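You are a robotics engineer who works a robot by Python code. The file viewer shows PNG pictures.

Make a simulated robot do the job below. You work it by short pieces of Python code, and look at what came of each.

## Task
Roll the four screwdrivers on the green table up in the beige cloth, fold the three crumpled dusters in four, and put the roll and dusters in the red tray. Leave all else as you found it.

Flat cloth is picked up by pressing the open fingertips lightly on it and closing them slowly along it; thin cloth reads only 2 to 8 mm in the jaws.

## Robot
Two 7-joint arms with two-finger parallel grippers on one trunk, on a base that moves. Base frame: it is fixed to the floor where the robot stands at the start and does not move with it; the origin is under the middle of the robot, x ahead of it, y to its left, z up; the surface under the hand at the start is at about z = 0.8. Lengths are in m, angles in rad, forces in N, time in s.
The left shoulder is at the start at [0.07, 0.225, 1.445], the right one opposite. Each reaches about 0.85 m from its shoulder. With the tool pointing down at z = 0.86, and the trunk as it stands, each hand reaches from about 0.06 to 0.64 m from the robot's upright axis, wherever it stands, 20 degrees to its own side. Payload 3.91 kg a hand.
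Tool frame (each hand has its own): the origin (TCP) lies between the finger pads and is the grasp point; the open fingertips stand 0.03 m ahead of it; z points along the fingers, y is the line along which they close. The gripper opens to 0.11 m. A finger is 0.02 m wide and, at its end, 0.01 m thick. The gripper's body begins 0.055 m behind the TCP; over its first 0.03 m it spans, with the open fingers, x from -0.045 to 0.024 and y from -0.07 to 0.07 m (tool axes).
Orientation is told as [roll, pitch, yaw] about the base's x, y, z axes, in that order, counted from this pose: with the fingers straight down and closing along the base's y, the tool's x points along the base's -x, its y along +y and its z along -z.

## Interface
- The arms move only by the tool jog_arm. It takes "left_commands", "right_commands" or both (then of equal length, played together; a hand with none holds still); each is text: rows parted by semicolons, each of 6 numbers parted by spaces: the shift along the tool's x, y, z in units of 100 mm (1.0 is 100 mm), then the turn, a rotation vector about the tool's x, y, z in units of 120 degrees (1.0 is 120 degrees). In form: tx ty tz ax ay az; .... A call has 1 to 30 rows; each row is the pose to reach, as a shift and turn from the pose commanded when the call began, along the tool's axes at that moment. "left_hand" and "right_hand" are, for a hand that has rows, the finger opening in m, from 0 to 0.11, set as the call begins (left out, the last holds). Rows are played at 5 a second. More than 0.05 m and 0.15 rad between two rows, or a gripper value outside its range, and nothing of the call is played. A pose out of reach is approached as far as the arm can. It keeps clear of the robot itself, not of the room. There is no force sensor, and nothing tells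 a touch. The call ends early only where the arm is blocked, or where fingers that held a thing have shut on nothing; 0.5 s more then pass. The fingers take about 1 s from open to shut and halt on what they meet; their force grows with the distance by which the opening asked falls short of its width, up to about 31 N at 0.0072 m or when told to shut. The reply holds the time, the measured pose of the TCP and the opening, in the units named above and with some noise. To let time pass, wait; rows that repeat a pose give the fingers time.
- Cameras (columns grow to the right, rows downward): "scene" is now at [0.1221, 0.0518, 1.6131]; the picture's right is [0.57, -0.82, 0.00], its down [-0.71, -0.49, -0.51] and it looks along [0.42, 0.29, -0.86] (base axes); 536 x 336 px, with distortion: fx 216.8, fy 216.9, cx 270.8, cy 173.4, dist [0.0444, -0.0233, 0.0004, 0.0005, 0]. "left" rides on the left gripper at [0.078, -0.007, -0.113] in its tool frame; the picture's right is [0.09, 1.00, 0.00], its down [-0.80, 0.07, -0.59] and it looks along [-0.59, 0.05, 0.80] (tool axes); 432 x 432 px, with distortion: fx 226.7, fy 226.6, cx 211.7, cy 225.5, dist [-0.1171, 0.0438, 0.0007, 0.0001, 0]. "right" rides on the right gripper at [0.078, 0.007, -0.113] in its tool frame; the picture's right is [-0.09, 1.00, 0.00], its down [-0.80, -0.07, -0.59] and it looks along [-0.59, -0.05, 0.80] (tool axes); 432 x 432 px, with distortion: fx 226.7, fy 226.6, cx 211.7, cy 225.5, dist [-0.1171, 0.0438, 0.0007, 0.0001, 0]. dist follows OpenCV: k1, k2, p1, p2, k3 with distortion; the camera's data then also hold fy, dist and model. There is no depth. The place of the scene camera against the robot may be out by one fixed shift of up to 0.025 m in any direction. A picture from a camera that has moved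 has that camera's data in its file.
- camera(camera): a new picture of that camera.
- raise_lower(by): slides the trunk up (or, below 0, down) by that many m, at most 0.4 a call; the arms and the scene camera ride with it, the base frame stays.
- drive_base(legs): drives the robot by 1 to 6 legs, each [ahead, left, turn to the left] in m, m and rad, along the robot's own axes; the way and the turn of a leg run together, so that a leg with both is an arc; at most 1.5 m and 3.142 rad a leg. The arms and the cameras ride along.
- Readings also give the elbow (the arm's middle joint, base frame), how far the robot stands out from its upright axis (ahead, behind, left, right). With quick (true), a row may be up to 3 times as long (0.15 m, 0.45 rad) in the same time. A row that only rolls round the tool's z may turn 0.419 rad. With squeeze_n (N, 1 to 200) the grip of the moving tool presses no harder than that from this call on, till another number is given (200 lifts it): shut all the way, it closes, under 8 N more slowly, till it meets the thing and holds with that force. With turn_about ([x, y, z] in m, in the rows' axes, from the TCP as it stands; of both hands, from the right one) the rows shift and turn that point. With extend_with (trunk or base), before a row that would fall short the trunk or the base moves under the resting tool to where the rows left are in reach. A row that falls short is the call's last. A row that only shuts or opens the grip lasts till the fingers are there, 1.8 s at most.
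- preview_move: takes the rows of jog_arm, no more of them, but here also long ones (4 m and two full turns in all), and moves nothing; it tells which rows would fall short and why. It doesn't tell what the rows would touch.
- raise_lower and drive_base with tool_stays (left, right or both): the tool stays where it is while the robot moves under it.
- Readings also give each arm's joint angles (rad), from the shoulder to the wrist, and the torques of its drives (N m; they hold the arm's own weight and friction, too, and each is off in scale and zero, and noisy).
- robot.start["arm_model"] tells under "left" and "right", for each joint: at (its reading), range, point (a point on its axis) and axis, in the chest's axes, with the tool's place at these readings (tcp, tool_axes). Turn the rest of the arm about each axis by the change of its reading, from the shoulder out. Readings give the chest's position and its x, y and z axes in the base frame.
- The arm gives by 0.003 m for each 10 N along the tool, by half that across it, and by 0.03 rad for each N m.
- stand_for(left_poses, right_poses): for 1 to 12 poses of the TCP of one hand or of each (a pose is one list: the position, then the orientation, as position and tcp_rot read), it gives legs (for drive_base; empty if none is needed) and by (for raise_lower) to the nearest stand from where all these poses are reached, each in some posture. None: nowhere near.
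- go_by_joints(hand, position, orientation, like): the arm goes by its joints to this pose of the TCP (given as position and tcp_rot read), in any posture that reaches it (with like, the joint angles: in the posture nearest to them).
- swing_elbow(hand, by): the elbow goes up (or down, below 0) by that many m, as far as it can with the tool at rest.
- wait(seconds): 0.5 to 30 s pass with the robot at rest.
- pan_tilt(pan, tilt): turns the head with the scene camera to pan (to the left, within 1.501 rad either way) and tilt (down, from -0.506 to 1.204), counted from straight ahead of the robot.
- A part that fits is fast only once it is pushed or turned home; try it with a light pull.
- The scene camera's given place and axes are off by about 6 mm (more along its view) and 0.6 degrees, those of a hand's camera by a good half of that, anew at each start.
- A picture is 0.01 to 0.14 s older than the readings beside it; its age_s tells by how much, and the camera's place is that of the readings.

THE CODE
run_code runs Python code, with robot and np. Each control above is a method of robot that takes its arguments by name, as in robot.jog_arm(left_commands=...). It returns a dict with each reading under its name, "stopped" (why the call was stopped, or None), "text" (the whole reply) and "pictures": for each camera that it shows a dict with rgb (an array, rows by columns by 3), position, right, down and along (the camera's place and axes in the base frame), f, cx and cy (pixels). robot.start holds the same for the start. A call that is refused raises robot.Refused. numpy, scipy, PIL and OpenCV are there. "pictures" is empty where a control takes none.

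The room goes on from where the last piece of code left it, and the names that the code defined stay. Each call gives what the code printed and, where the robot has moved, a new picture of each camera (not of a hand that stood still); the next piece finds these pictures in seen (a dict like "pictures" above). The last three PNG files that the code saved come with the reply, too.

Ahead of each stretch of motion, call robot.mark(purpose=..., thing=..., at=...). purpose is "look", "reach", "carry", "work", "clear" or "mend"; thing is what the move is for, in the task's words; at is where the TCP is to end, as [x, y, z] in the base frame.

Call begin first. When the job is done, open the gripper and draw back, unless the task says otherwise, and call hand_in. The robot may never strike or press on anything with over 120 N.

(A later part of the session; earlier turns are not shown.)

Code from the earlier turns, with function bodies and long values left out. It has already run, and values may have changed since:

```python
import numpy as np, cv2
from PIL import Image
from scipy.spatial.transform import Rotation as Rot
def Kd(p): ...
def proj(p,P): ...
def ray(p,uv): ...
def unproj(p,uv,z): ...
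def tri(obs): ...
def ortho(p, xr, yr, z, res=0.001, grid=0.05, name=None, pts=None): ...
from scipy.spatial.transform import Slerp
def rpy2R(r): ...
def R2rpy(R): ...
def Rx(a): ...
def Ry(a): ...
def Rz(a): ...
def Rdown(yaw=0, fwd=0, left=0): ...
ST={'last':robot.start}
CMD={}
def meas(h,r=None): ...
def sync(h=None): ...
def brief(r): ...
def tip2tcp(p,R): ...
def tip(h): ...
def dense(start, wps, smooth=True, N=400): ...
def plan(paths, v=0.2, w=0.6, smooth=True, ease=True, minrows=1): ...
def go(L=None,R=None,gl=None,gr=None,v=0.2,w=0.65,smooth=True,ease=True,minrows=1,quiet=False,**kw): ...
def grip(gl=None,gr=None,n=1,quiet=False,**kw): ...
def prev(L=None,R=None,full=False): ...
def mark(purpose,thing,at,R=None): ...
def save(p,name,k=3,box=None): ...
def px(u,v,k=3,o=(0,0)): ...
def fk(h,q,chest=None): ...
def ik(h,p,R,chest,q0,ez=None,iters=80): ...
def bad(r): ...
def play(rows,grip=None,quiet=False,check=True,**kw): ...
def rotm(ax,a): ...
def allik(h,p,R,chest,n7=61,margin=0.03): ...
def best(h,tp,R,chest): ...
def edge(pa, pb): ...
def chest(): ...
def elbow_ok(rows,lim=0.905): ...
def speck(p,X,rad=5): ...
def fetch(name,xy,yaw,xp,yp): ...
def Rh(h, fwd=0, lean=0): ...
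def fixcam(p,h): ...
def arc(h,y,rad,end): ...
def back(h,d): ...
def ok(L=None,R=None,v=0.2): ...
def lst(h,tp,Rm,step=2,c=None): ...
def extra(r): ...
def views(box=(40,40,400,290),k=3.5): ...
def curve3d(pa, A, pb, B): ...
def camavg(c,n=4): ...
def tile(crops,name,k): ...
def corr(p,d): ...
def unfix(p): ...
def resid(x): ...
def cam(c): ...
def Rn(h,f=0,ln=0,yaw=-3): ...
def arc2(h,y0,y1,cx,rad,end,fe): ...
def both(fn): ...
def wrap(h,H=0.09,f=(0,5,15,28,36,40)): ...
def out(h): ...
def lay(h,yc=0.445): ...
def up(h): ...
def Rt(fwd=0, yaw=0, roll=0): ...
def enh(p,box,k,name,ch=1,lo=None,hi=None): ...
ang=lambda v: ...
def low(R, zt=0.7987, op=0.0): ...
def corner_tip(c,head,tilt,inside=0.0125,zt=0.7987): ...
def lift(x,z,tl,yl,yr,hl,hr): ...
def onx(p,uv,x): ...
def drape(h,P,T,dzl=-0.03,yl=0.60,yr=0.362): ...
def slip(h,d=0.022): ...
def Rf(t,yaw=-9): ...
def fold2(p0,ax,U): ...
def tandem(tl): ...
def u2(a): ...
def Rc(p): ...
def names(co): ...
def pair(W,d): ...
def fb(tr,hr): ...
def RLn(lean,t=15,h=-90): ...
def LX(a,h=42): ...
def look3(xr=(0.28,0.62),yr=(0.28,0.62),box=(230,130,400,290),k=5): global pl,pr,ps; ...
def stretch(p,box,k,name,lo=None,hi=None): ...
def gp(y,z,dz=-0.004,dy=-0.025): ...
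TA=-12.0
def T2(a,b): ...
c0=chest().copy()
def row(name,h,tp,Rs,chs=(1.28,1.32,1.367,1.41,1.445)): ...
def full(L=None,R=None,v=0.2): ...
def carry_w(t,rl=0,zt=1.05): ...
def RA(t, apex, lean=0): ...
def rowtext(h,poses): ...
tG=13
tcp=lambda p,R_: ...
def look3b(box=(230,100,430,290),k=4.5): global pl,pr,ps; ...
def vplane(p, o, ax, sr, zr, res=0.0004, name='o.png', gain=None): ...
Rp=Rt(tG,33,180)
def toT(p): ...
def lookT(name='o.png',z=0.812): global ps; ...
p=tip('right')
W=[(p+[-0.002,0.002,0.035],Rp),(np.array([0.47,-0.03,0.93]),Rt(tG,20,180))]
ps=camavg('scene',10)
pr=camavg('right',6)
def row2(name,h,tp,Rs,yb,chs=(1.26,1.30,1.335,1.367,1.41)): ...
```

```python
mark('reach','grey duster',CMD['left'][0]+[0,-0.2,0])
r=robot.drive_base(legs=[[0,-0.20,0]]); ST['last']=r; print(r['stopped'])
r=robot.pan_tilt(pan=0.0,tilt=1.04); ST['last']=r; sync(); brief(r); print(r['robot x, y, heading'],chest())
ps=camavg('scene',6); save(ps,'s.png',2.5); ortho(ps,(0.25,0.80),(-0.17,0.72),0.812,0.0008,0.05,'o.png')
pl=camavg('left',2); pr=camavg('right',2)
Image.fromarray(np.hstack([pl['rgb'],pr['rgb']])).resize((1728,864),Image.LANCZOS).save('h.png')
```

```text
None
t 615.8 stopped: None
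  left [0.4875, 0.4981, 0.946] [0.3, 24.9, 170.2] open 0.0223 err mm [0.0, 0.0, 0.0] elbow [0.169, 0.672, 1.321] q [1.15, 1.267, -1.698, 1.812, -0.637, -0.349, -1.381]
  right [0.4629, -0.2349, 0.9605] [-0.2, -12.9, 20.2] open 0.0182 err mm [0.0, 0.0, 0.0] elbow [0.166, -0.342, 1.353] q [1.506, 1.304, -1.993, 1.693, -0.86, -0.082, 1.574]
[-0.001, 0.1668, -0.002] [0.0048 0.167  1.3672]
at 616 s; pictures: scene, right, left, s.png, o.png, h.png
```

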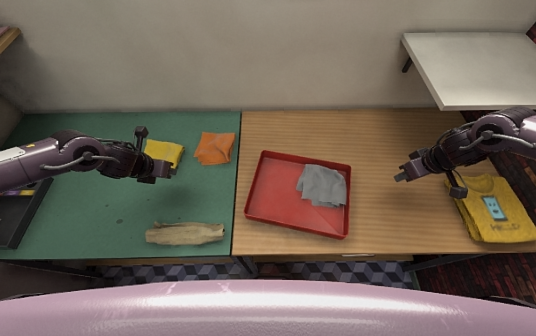

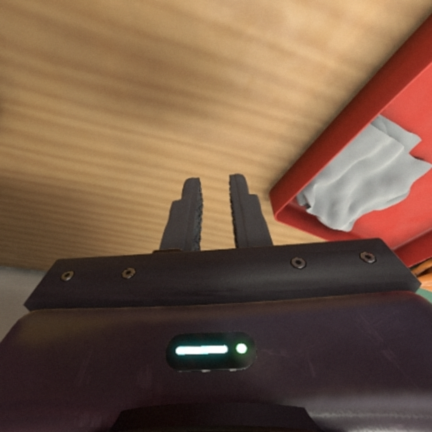

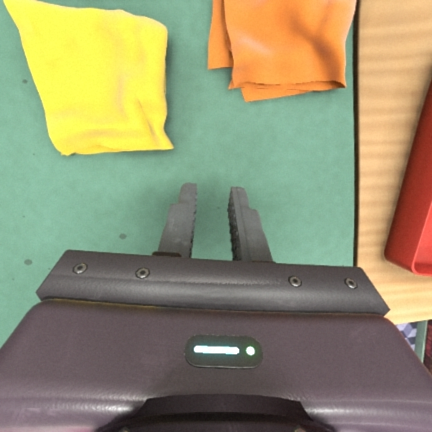

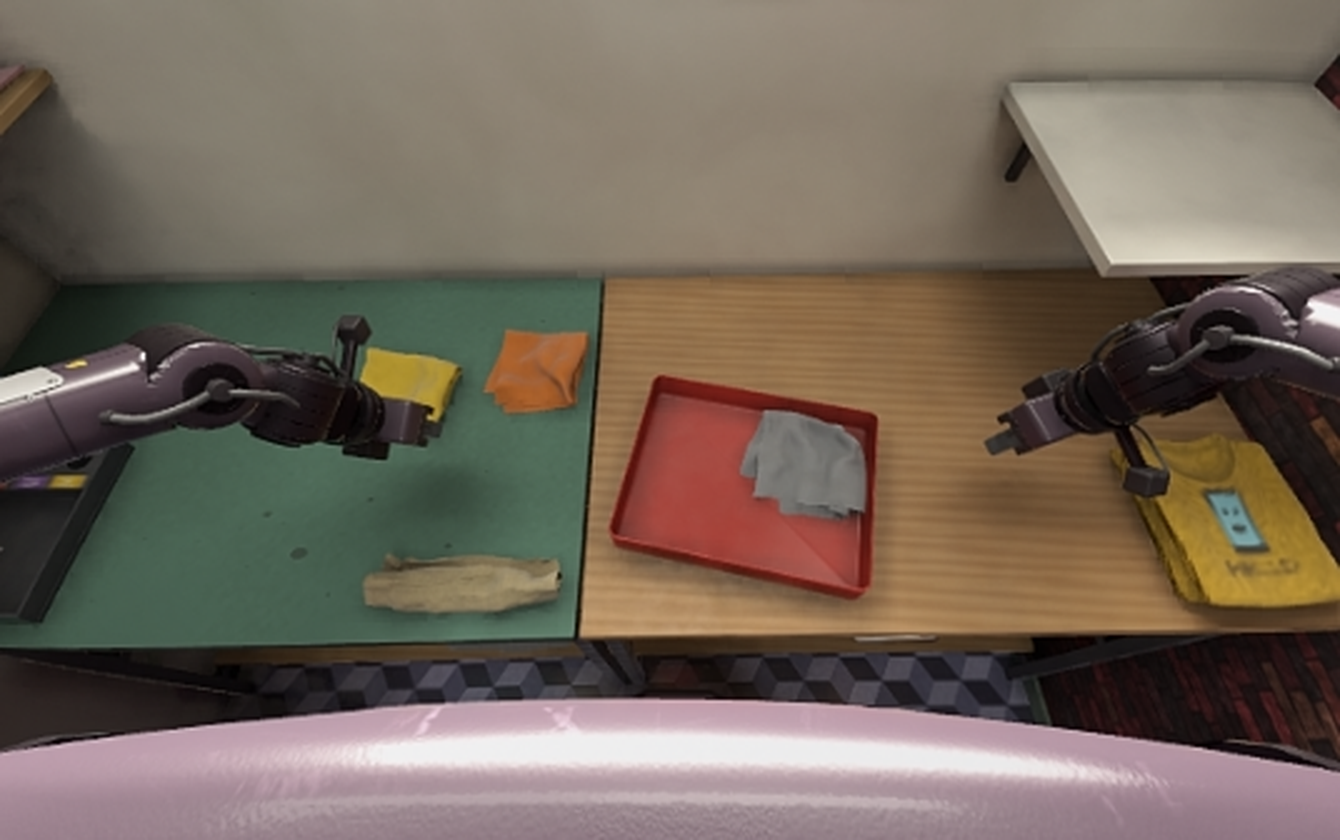

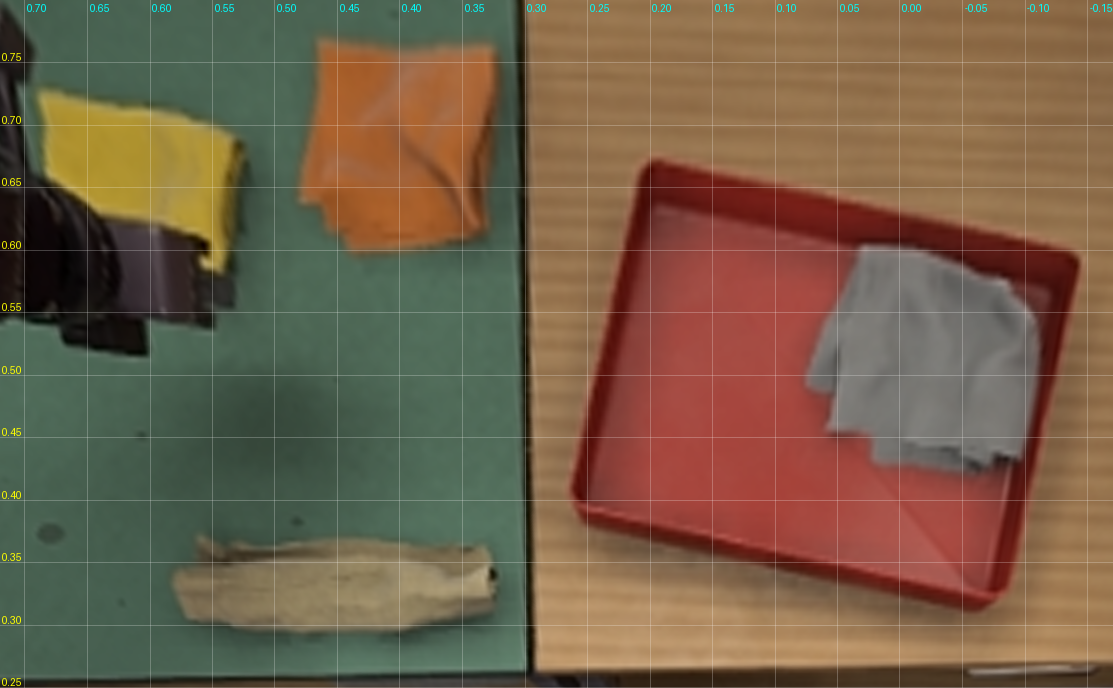

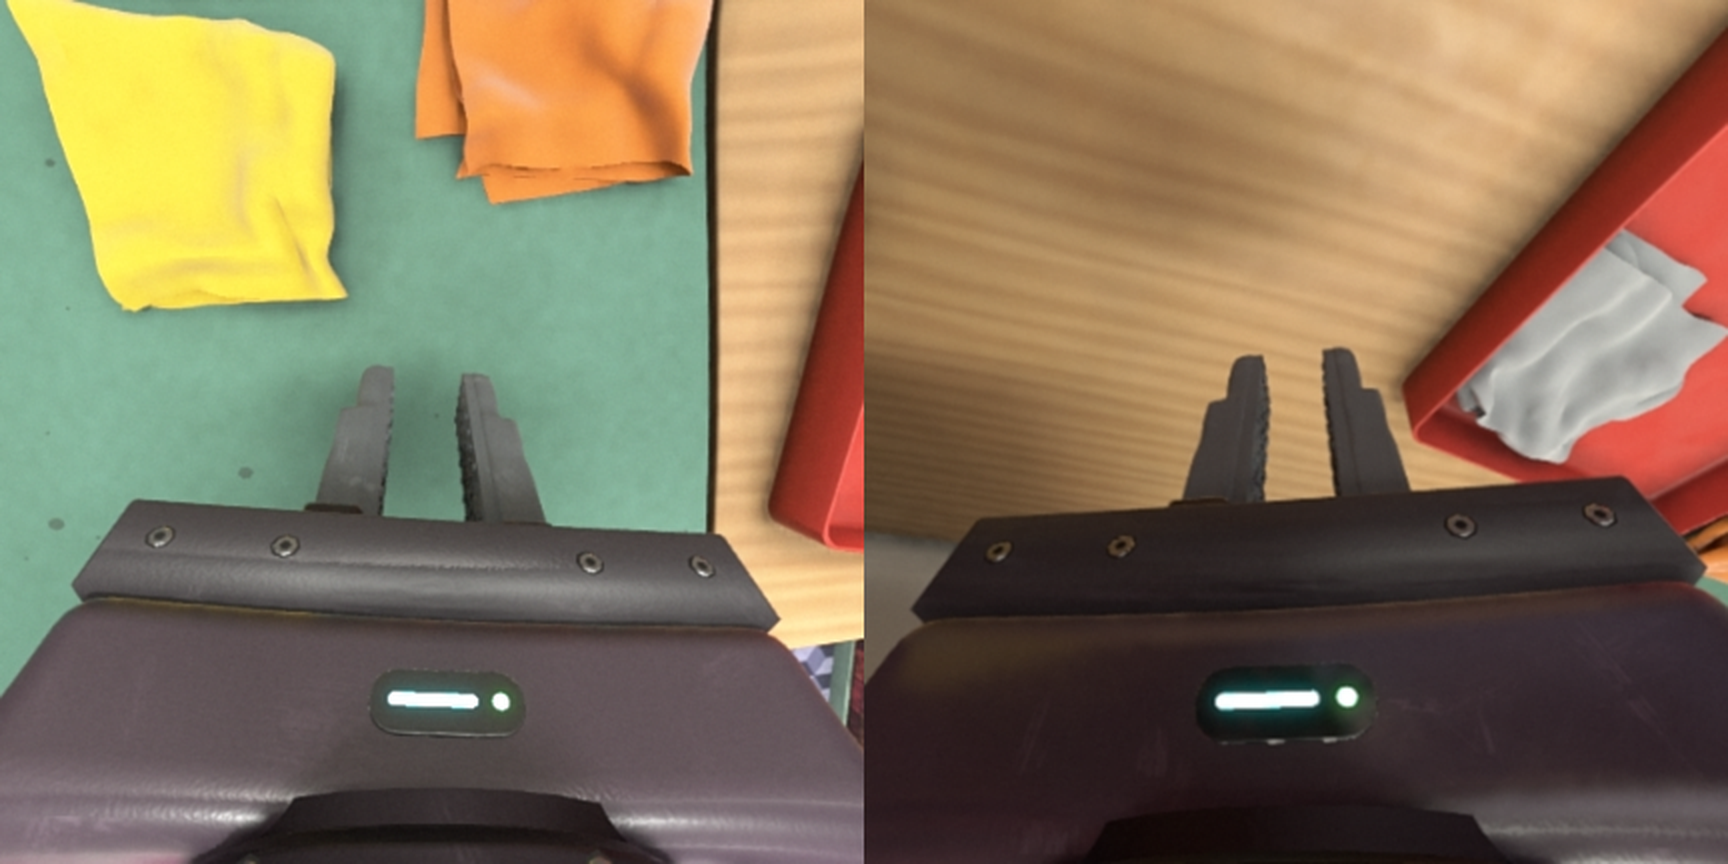

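```python
plYO=pl; prG0=pr
RLc=Rt(35,-102,0); RRc=Rt(0,-12,180)
def mid(a,b,f=0.5): return Slerp([0,1],Rot.from_matrix([a,b]))(f).as_matrix()
PL=[(np.array([0.50,0.24,0.93]),mid(CMD['left'][1],RLc,0.65)),(np.r_[T2(0.012,0.035),0.855],RLc)]
PR=[(np.array([0.44,-0.06,0.92]),mid(CMD['right'][1],RRc,0.65)),(np.r_[T2(-0.04,-0.06),0.86],RRc)]
print(full(PL,PR))
print(full(PL+[(np.r_[T2(0.012,0.008),0.808],RLc)],PR+[(np.r_[T2(-0.038,-0.055),0.805],RRc)]))
```

```text
OK
OK
at 616 s; pictures: scene
```

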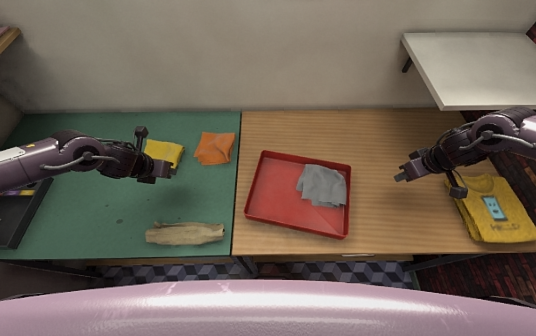

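```python
mark('reach','grey duster',PL[-1][0],RLc)
r=go(L=PL,R=PR,gl=0.028,gr=0.028,v=0.22)
pl=camavg('left',4); pr=camavg('right',4); ps=camavg('scene',3)
save(pl,'a.png',3,(0,0,432,270)); save(pr,'b.png',3,(0,0,432,270)); save(ps,'s.png',5,(220,110,400,260))
```

```text
t 619.7 stopped: None
  left [0.4961, 0.1066, 0.8792] [-0.2, 35.0, 77.8] open 0.0283 err mm [0.5, 1.0, -0.4] elbow [0.344, 0.431, 1.249] q [1.182, 0.194, -1.88, 1.042, -0.667, 0.333, -2.449]
  right [0.4224, 0.0061, 0.8898] [0.1, -0.2, -12.1] open 0.0281 err mm [1.0, -0.5, -0.2] elbow [0.307, -0.224, 1.287] q [1.269, 0.649, -1.887, 1.658, -1.082, -0.288, 2.758]
at 620 s; pictures: scene, right, left, a.png, b.png, s.png
```

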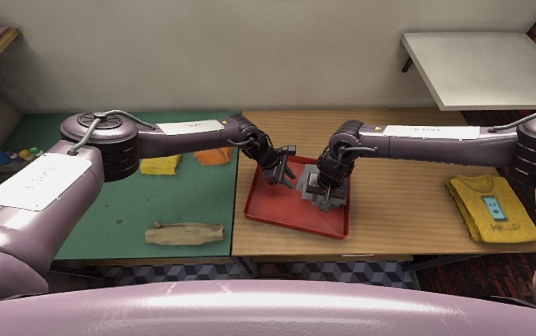

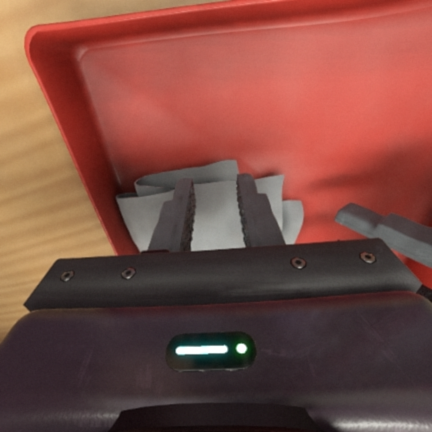

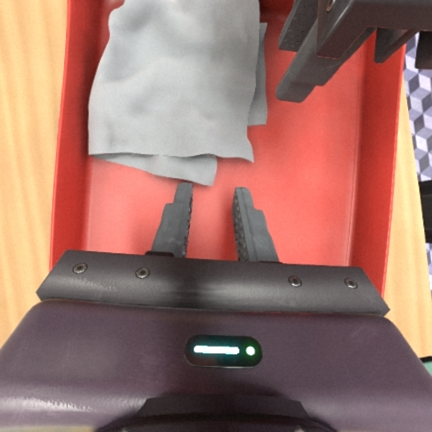

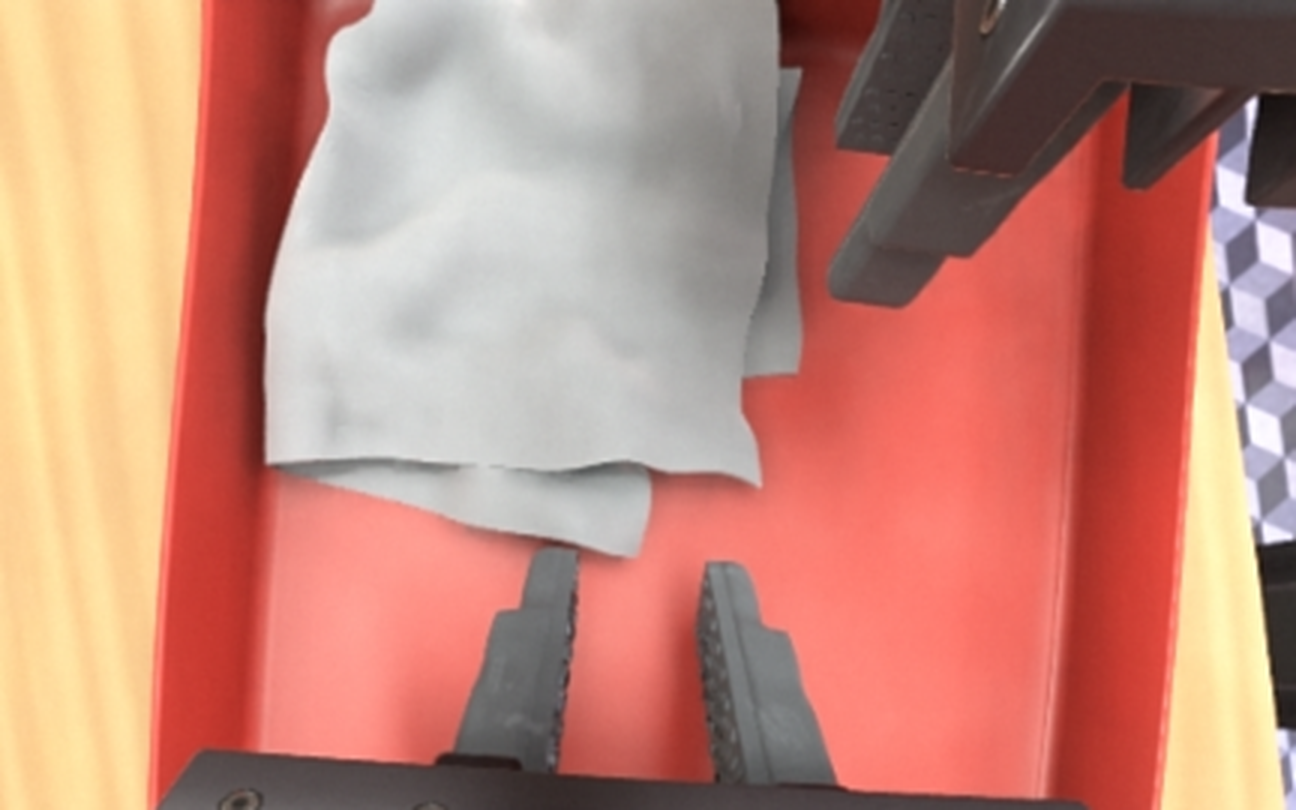

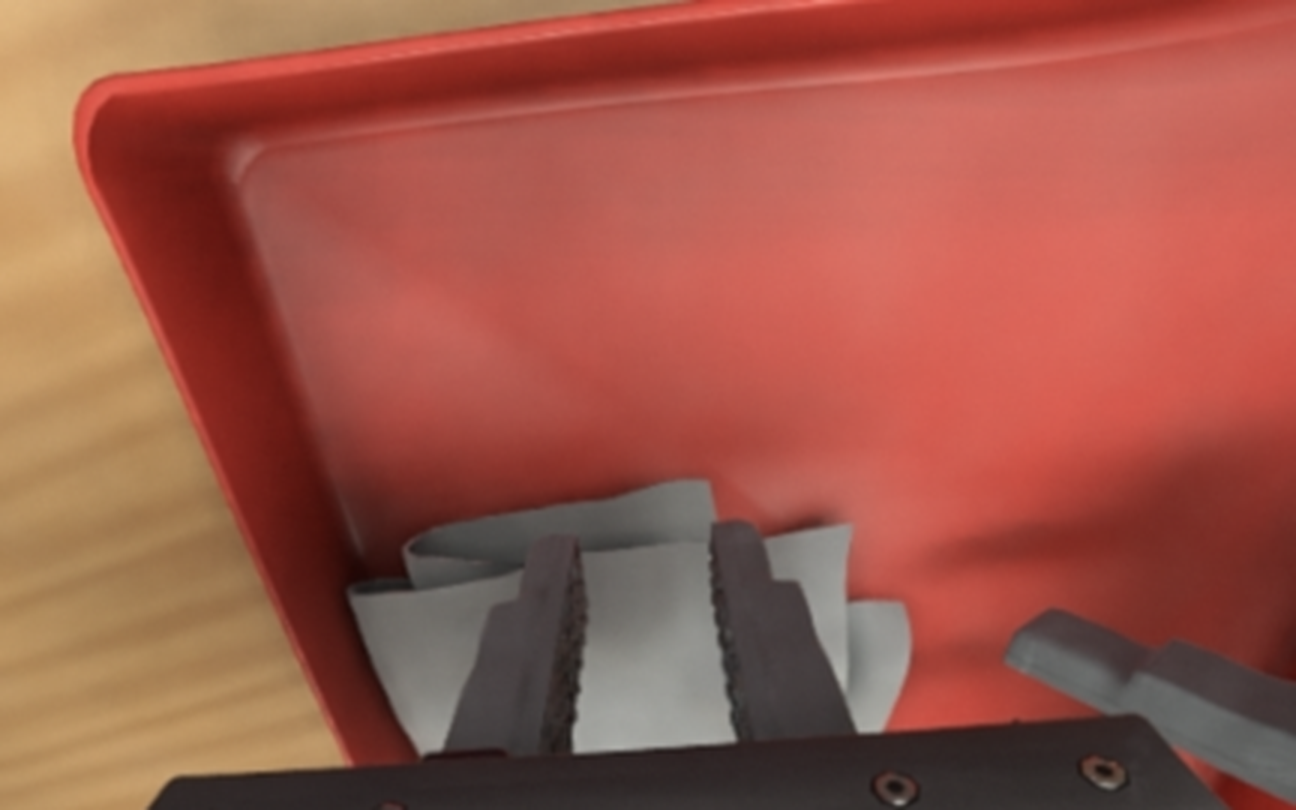

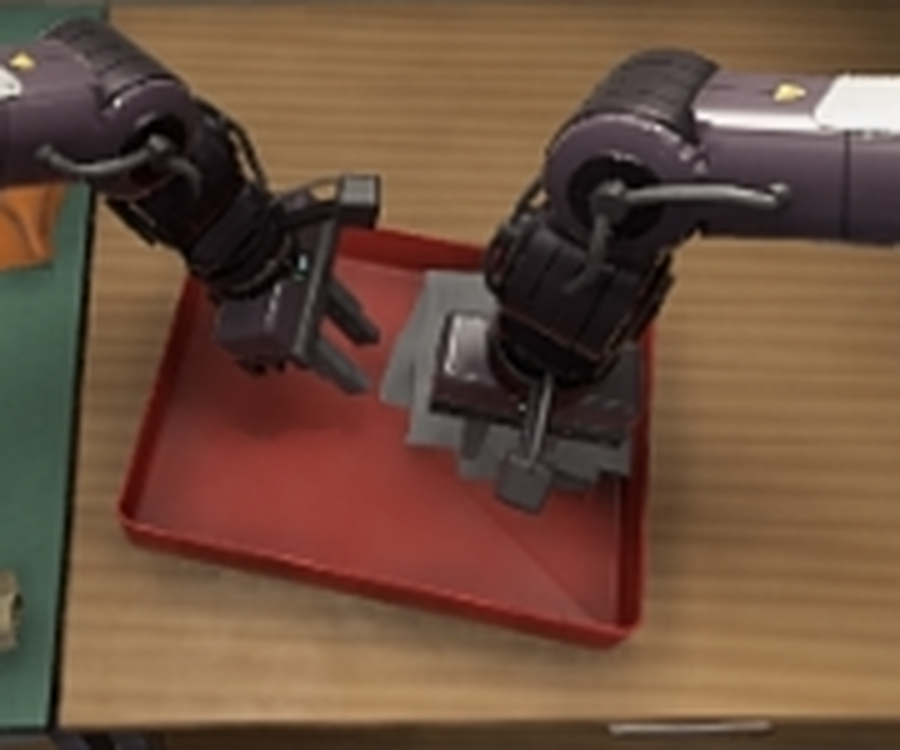

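```python
for nm,a,b in [('c2',(798,373),(709,481)),('c4',(761,487),(852,523)),('c3',(638,557),(902,603)),('ispine',(802,69),(404,548))]:
    X,e=tri([(pl,px(*a)),(pr,px(*b))]); print(nm,np.round(X,4),toT(X),e)
for nm,a in [('FL',(267,464)),('l4 edge',(648,466)),('l3 edge',(500,532)),('l4 near',(744,378)),('l4 near2',(762,280)),('l2 near',(800,280))]:
    print(nm,[toT(unproj(pl,px(*a),z)[0]) for z in (0.806,0.82)])
print('floor NR',[toT(unproj(pr,px(243,157),z)[0]) for z in (0.803,0.808)],'rim NR',toT(unproj(pr,px(93,97),0.85)[0]))
print('floor near',[toT(unproj(pl,px(1060,480),z)[0]) for z in (0.803,0.808)],[toT(unproj(pr,px(700,92),z)[0]) for z in (0.803,0.808)])
print('floor far',[toT(unproj(pl,px(262,600),z)[0]) for z in (0.803,0.808)])
stretch(pl,(150,70,300,200),6,'a.png',120,230); stretch(pr,(200,140,320,240),8,'b.png',50,170)
```

```text
c2 [0.4279 0.0237 0.8053] [-0.037 -0.042] [np.float64(0.001), np.float64(0.001)]
c4 [0.4481 0.0609 0.815 ] [-0.025 -0.001] [np.float64(0.0008), np.float64(0.0008)]
c3 [0.487  0.0756 0.8046] [0.01  0.021] [np.float64(0.0008), np.float64(0.0008)]
ispine [ 0.416  -0.0665  0.8184] [-0.03  -0.133] [np.float64(0.0017), np.float64(0.0017)]
FL [array([ 0.128, -0.001]), array([0.121, 0.003])]
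l4 edge [array([ 0.009, -0.008]), array([ 0.01 , -0.004])]
l3 edge [array([0.053, 0.016]), array([0.051, 0.018])]
l4 near [array([-0.019, -0.039]), array([-0.017, -0.033])]
l4 near2 [array([-0.023, -0.072]), array([-0.02 , -0.064])]
l2 near [array([-0.036, -0.074]), array([-0.032, -0.065])]
floor NR [array([-0.129, -0.148]), array([-0.129, -0.146])] rim NR [-0.135 -0.148]
floor near [array([-0.13 , -0.018]), array([-0.127, -0.017])] [array([-0.13, -0.04]), array([-0.13, -0.04])]
floor far [array([0.128, 0.042]), array([0.126, 0.042])]
at 620 s; pictures: a.png, b.png
```

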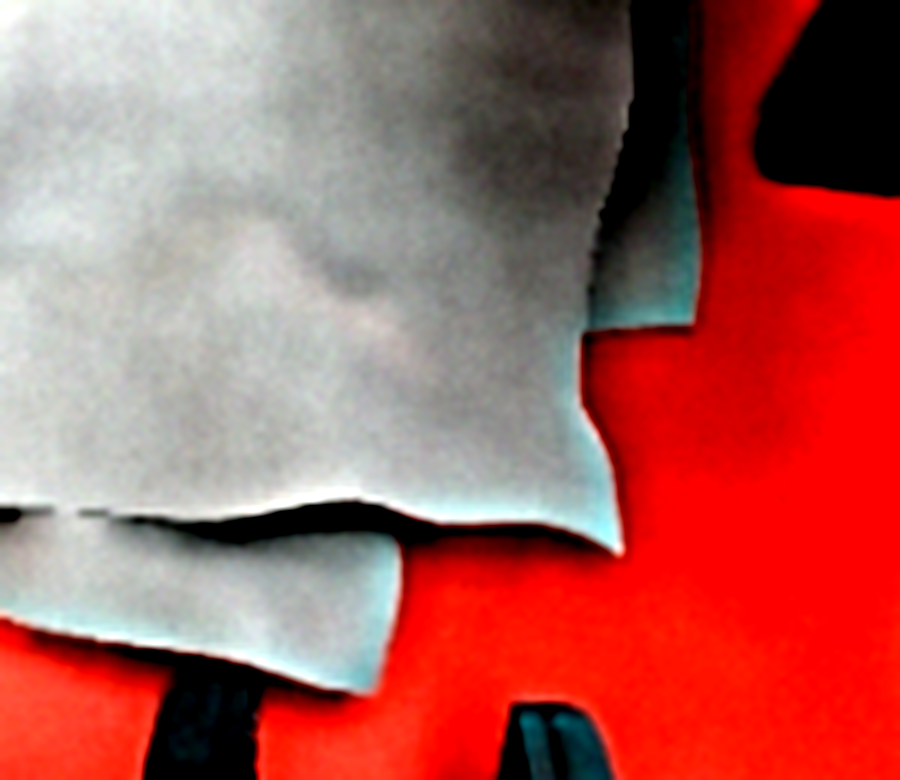

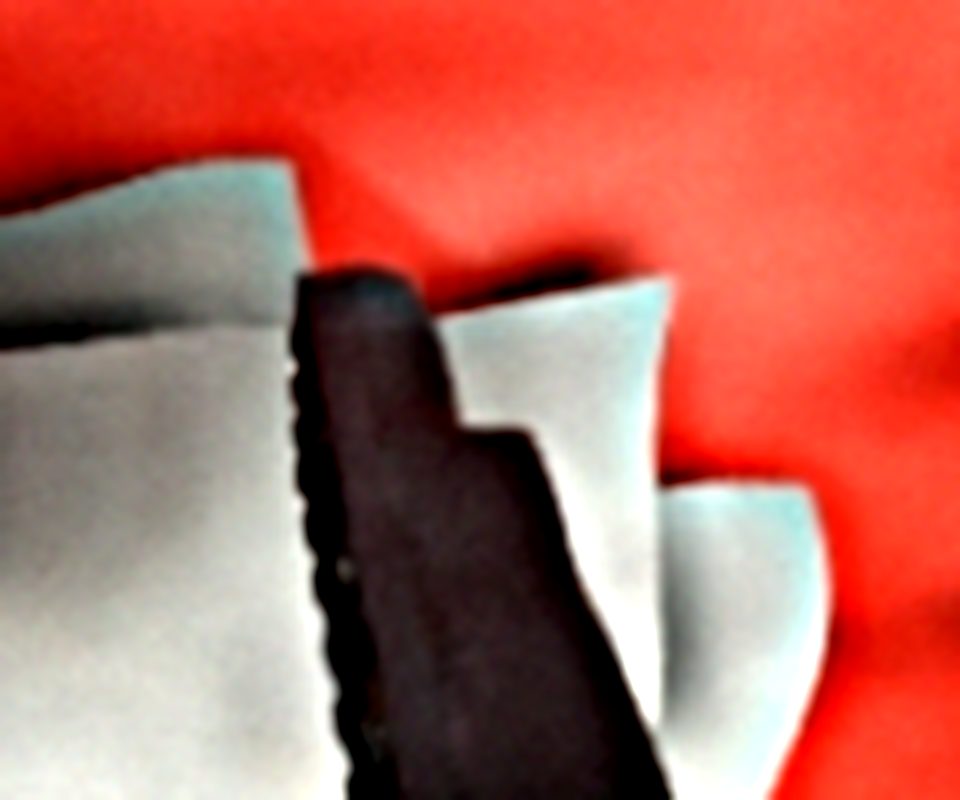

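```python
zf=0.8025
pL=np.r_[T2(0.0225,0.0065),low(RLc,zf)]; pR=np.r_[T2(-0.0365,-0.055),zf]
PL=[(pL+np.r_[0.010*u2(78)[:2],0.018],RLc),(pL,RLc)]; PR=[(pR+[0,0,0.02],RRc),(pR,RRc)]
print(full(PL,PR))
mark('reach','grey duster',pR,RRc)
r=go(L=PL,R=PR,v=0.07)
pl=camavg('left',3); pr=camavg('right',3)
save(pl,'a.png',3,(0,0,432,270)); save(pr,'b.png',3,(0,0,432,270))
```

```text
OK
t 621.3 stopped: None
  left [0.5009, 0.0761, 0.8357] [-0.4, 35.2, 77.6] open 0.0283 err mm [1.0, 0.6, 2.9] elbow [0.333, 0.369, 1.222] q [1.091, -0.016, -1.944, 0.712, -0.611, 0.438, -2.484]
  right [0.4268, 0.0103, 0.8352] [0.0, -0.4, -12.1] open 0.0281 err mm [0.9, -0.5, 2.7] elbow [0.312, -0.201, 1.26] q [1.18, 0.559, -1.936, 1.478, -0.962, -0.286, 2.677]
at 621 s; pictures: scene, right, left, a.png, b.png
```

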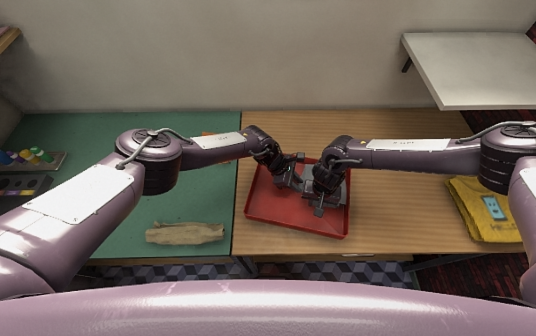

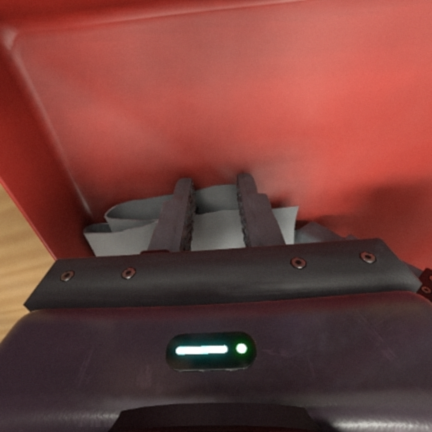

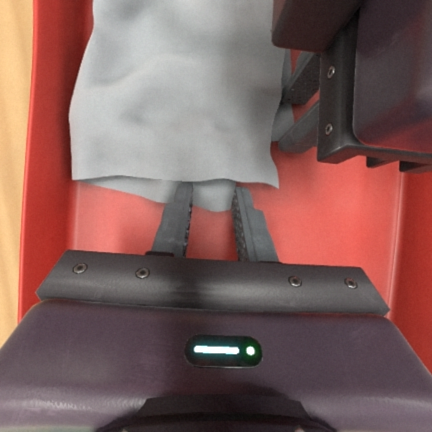

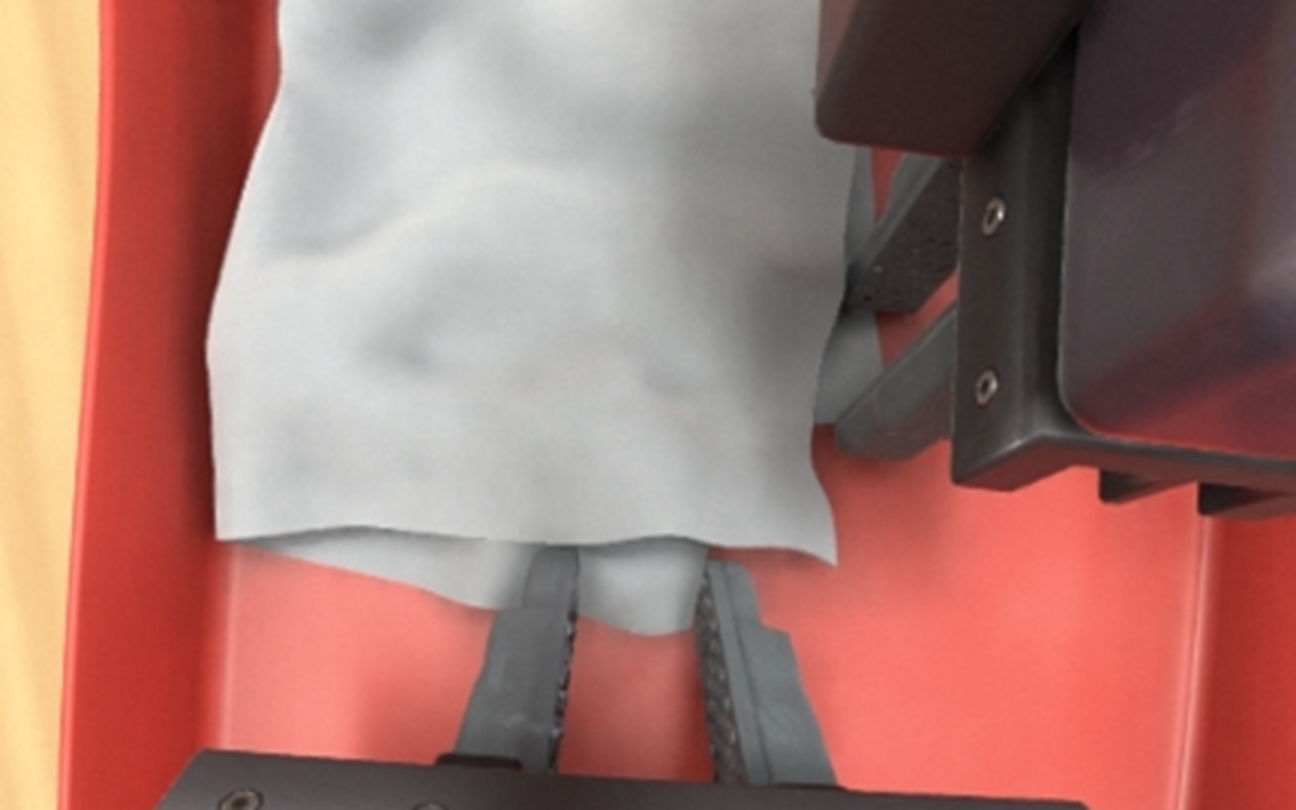

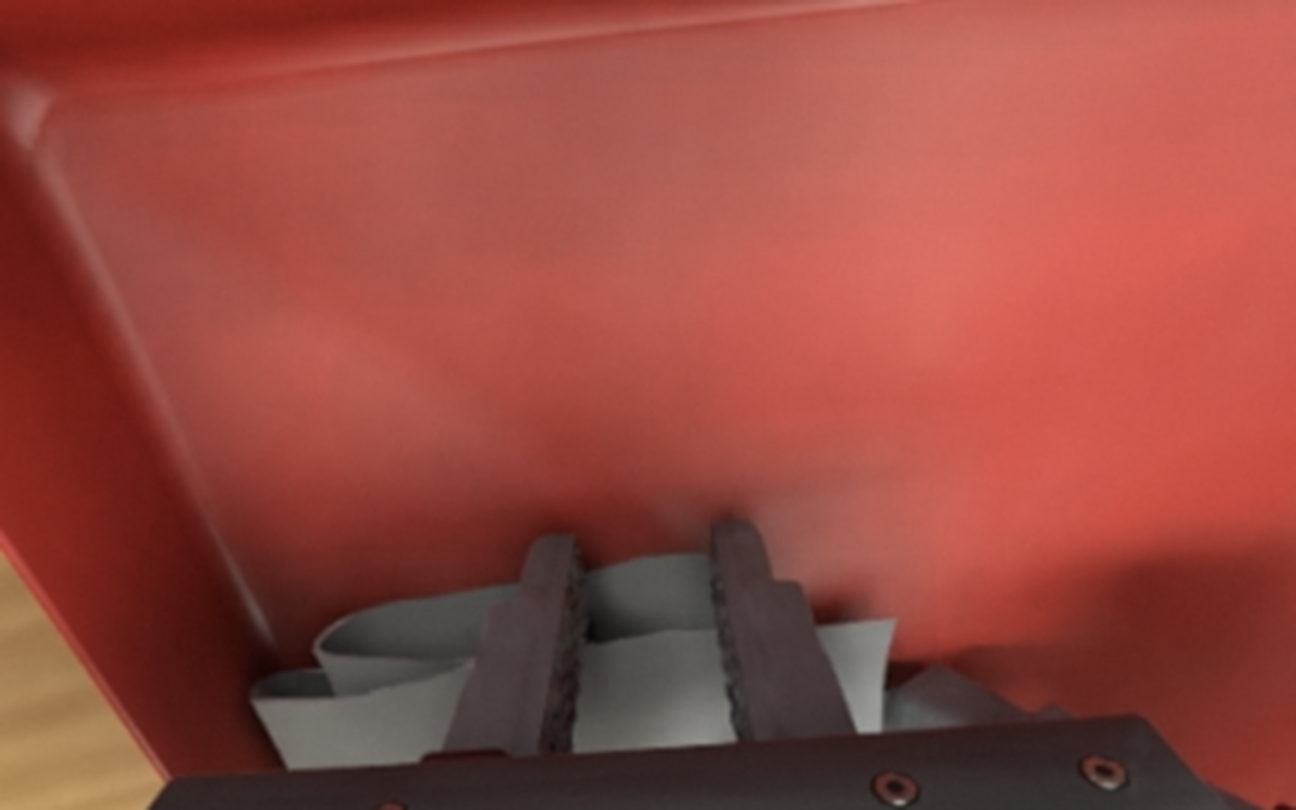

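```python
mark('work','grey duster',pR,RRc)
r=grip(gr=0.0,n=2,squeeze_n=22)
pl=camavg('left',3); pr=camavg('right',3)
save(pl,'a.png',3,(0,0,432,270)); save(pr,'b.png',3,(0,0,432,270))
```

```text
t 623.5 stopped: None
  left [0.5011, 0.0761, 0.8356] [-0.2, 35.2, 77.7] open 0.0283 err mm [1.2, 0.6, 2.8] elbow [0.333, 0.369, 1.222] q [1.091, -0.016, -1.944, 0.712, -0.613, 0.44, -2.484]
  right [0.4276, 0.0112, 0.8352] [-0.2, -0.1, -12.1] open 0.0023 err mm [1.7, 0.4, 2.7] elbow [0.312, -0.199, 1.259] q [1.18, 0.552, -1.932, 1.471, -0.97, -0.281, 2.679]
at 624 s; pictures: scene, right, a.png, b.png
```

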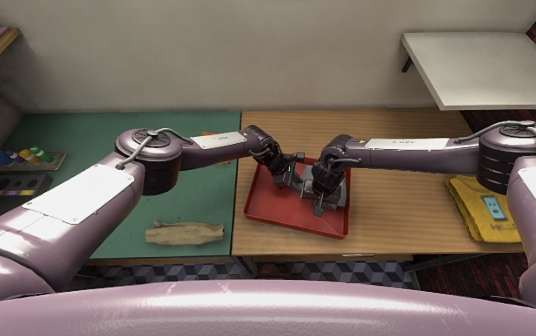

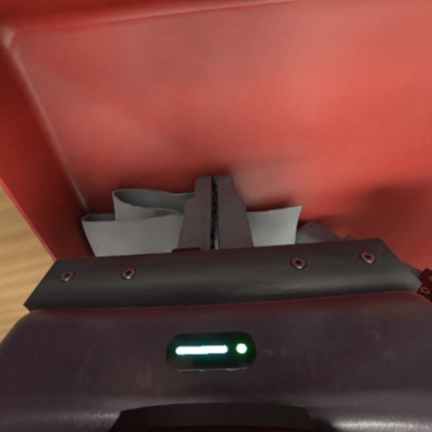

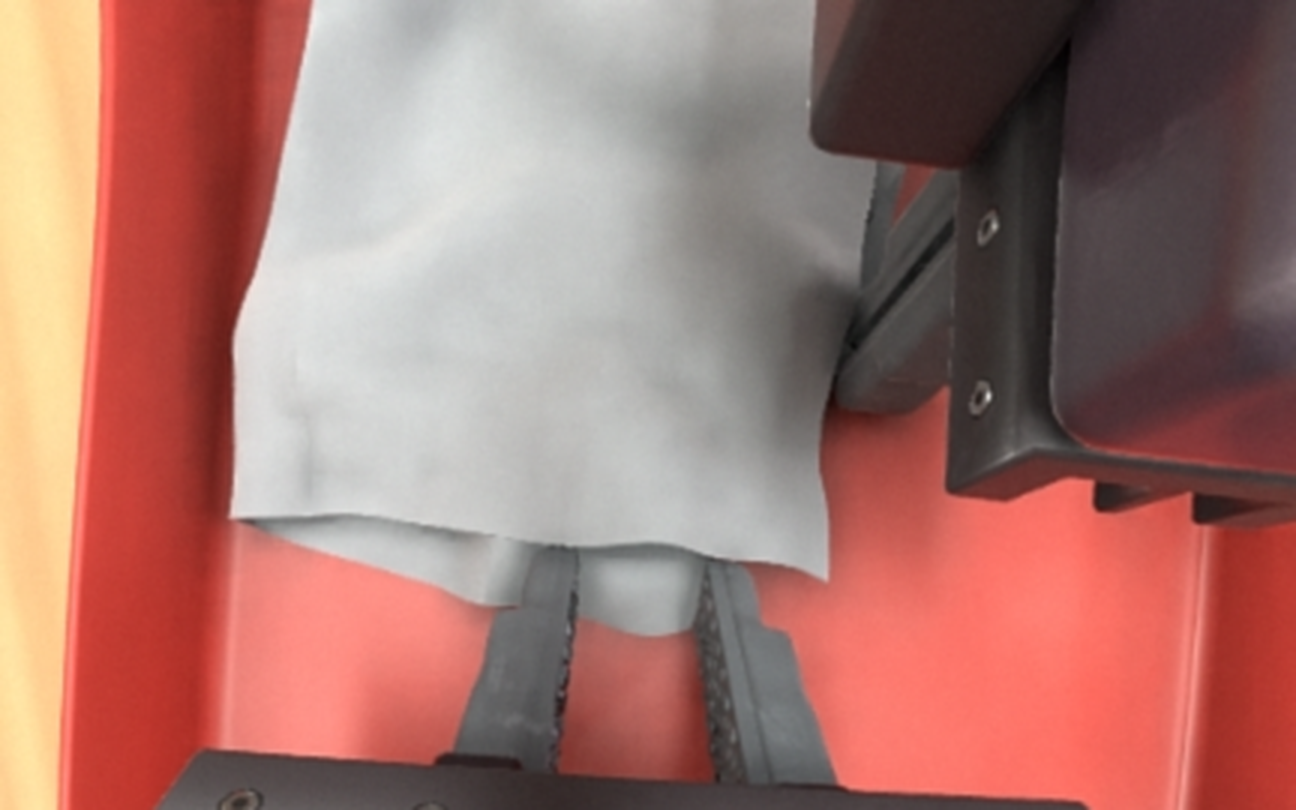

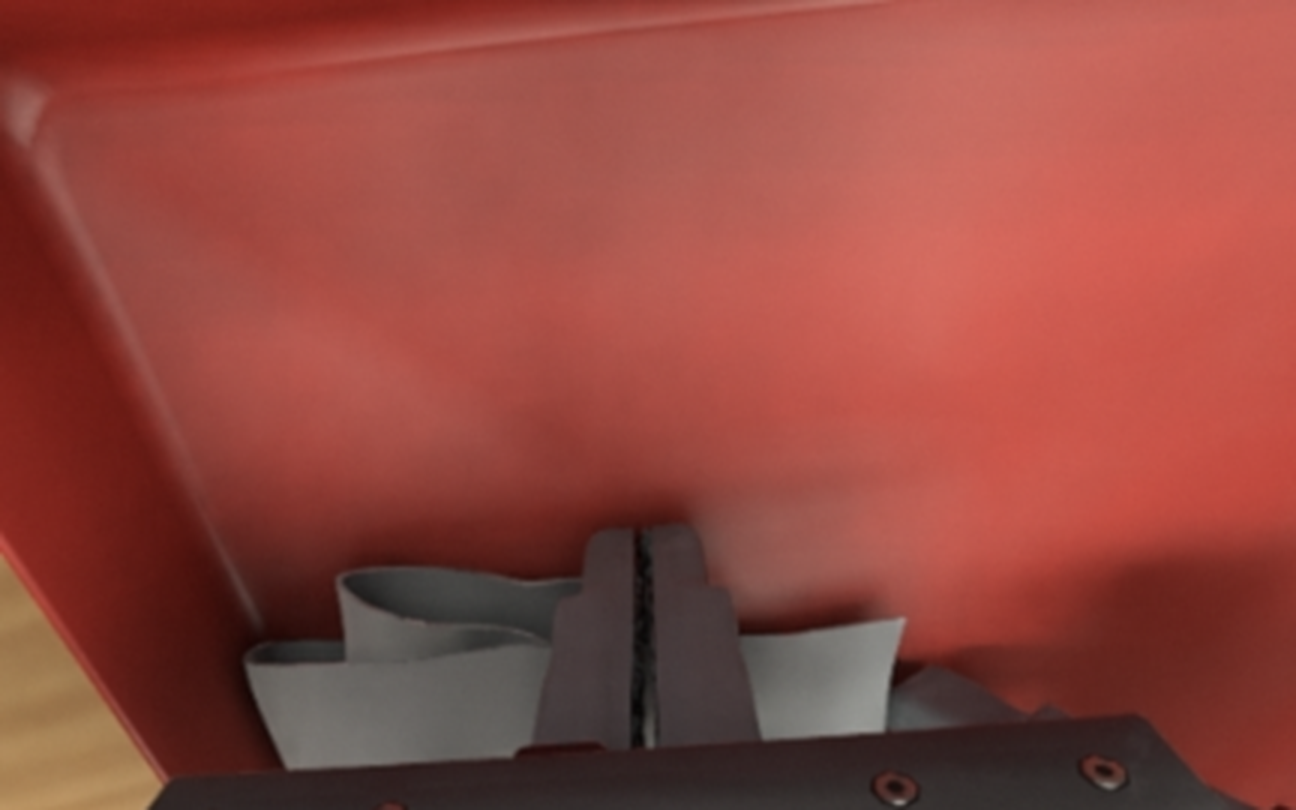

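```python
def lean_b(deg,R_): return Rot.from_rotvec(np.radians(deg)*np.r_[u2(TA)[:2],0]).as_matrix()@R_
print(lean_b(12,RRc)[:,2])
PR=[(np.r_[T2(-0.0355,-0.050),0.8085],lean_b(2,RRc)),(np.r_[T2(-0.031,-0.014),0.8095],lean_b(14,RRc))]
print(full(None,PR))
mark('work','grey duster',PR[-1][0],PR[-1][1])
r=go(R=PR,v=0.05)
pl=camavg('left',3); pr=camavg('right',3)
save(pl,'a.png',3,(0,0,432,270)); save(pr,'b.png',3,(0,0,432,270))
```

```text
[ 0.04322727  0.20336832 -0.9781476 ]
OK
t 625.0 stopped: None
  left [0.5013, 0.076, 0.8356] [-0.1, 35.2, 77.7] open 0.0283 err mm [1.4, 0.5, 2.8] elbow [0.333, 0.369, 1.223] q [1.093, -0.014, -1.944, 0.714, -0.614, 0.44, -2.484]
  right [0.4394, 0.0423, 0.839] [14.1, 0.1, -12.1] open 0.0023 err mm [1.1, -0.4, 0.4] elbow [0.296, -0.222, 1.256] q [1.141, 0.641, -1.895, 1.511, -0.745, -0.178, 2.56]
at 625 s; pictures: scene, right, a.png, b.png
```

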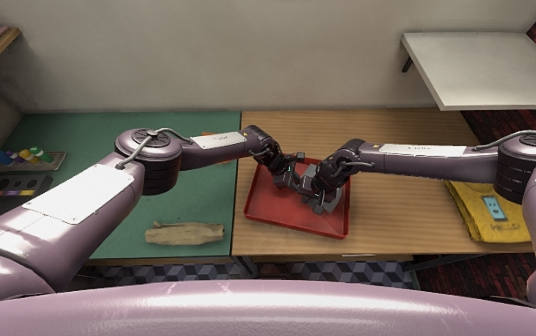

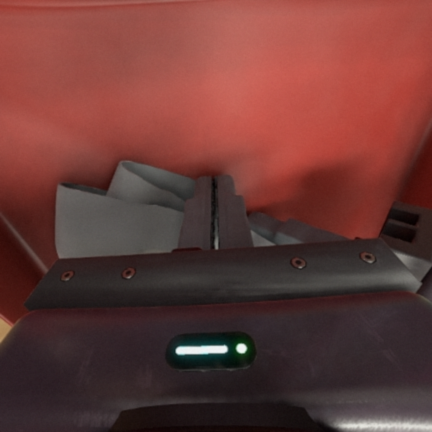

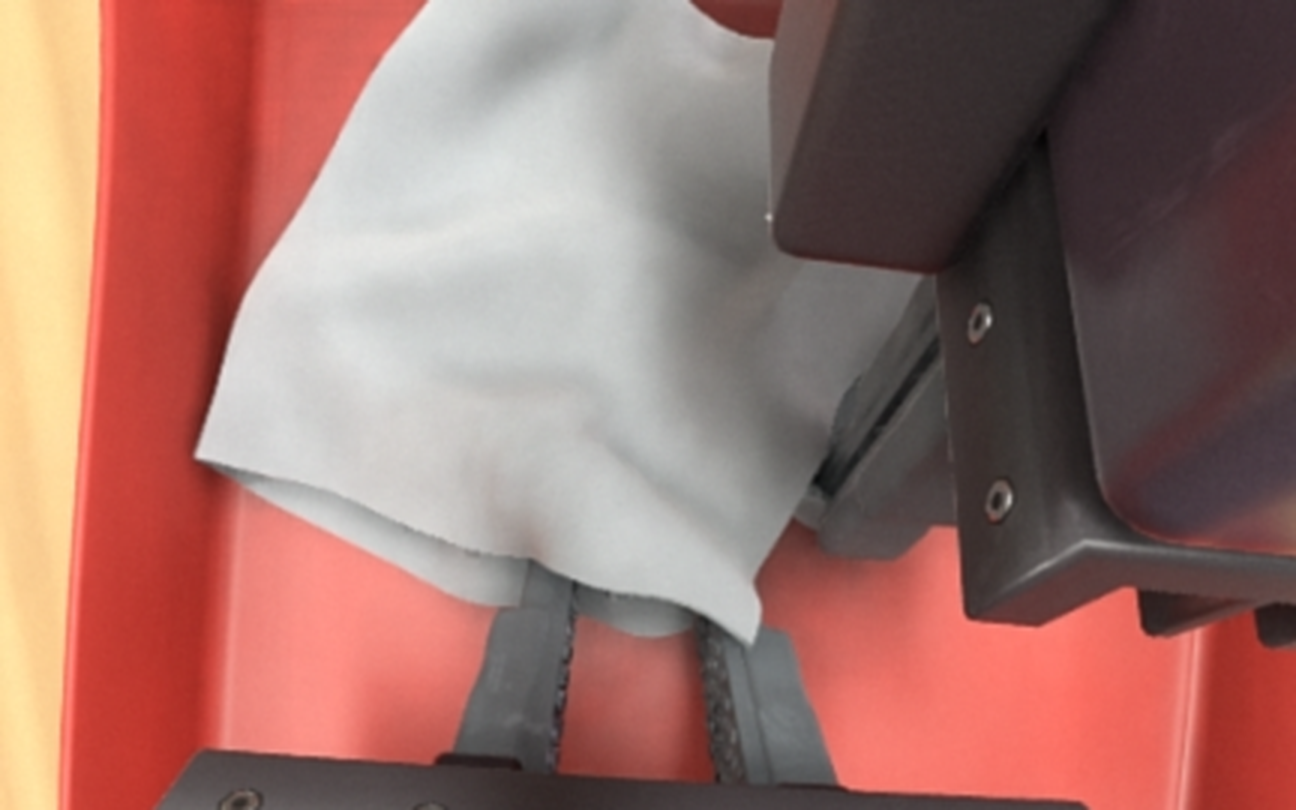

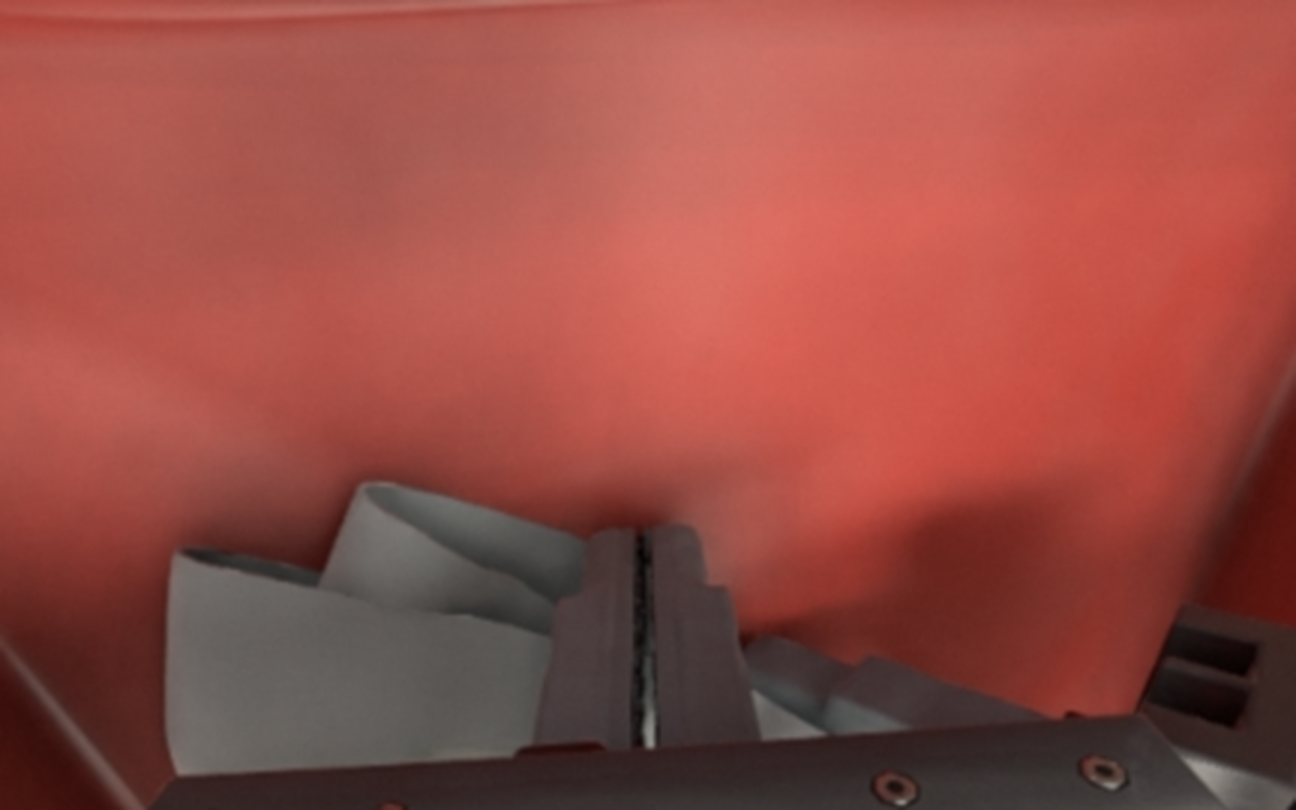

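```python
pR=tip('right'); RR_=CMD['right'][1]; pL=tip('left')
ua=np.r_[u2(TA)[:2],0]; ub=np.r_[u2(TA+90)[:2],0]; uz=np.array([0,0,1.0])
PL=[(pL+0.004*ub+0.007*uz,RLc),(pL+0.028*ub+0.018*uz,RLc),(pL+0.05*ub+0.065*uz,RLc)]
PR=[(pR-0.004*ua+0.003*uz,RR_),(pR-0.018*ua+0.016*uz,RR_),(pR-0.012*ua-0.03*ub+0.085*uz,lean_b(8,Rt(8,-12,180)))]
print(full(PL,PR))
mark('clear','grey duster',PR[-1][0],PR[-1][1])
r=grip(gr=0.016,n=1,quiet=True)
r=go(L=PL,R=PR,v=0.10)
pl=camavg('left',4); pr=camavg('right',4); ps=camavg('scene',4)
save(pl,'a.png',3,(0,0,432,270)); save(pr,'b.png',3,(0,0,432,270)); save(ps,'s.png',5,(220,110,400,260))
```

```text
OK
t 632.4 stopped: None
  left [0.5113, 0.1255, 0.8979] [-0.2, 35.0, 77.7] open 0.0283 err mm [1.0, 1.1, 0.1] elbow [0.348, 0.444, 1.263] q [1.232, 0.237, -1.883, 1.065, -0.689, 0.374, -2.449]
  right [0.4185, 0.0202, 0.9238] [8.1, -8.0, -13.0] open 0.0163 err mm [1.7, 0.5, -0.1] elbow [0.283, -0.259, 1.298] q [1.283, 0.796, -1.864, 1.883, -0.953, -0.429, 2.759]
at 632 s; pictures: scene, right, left, a.png, b.png, s.png
```

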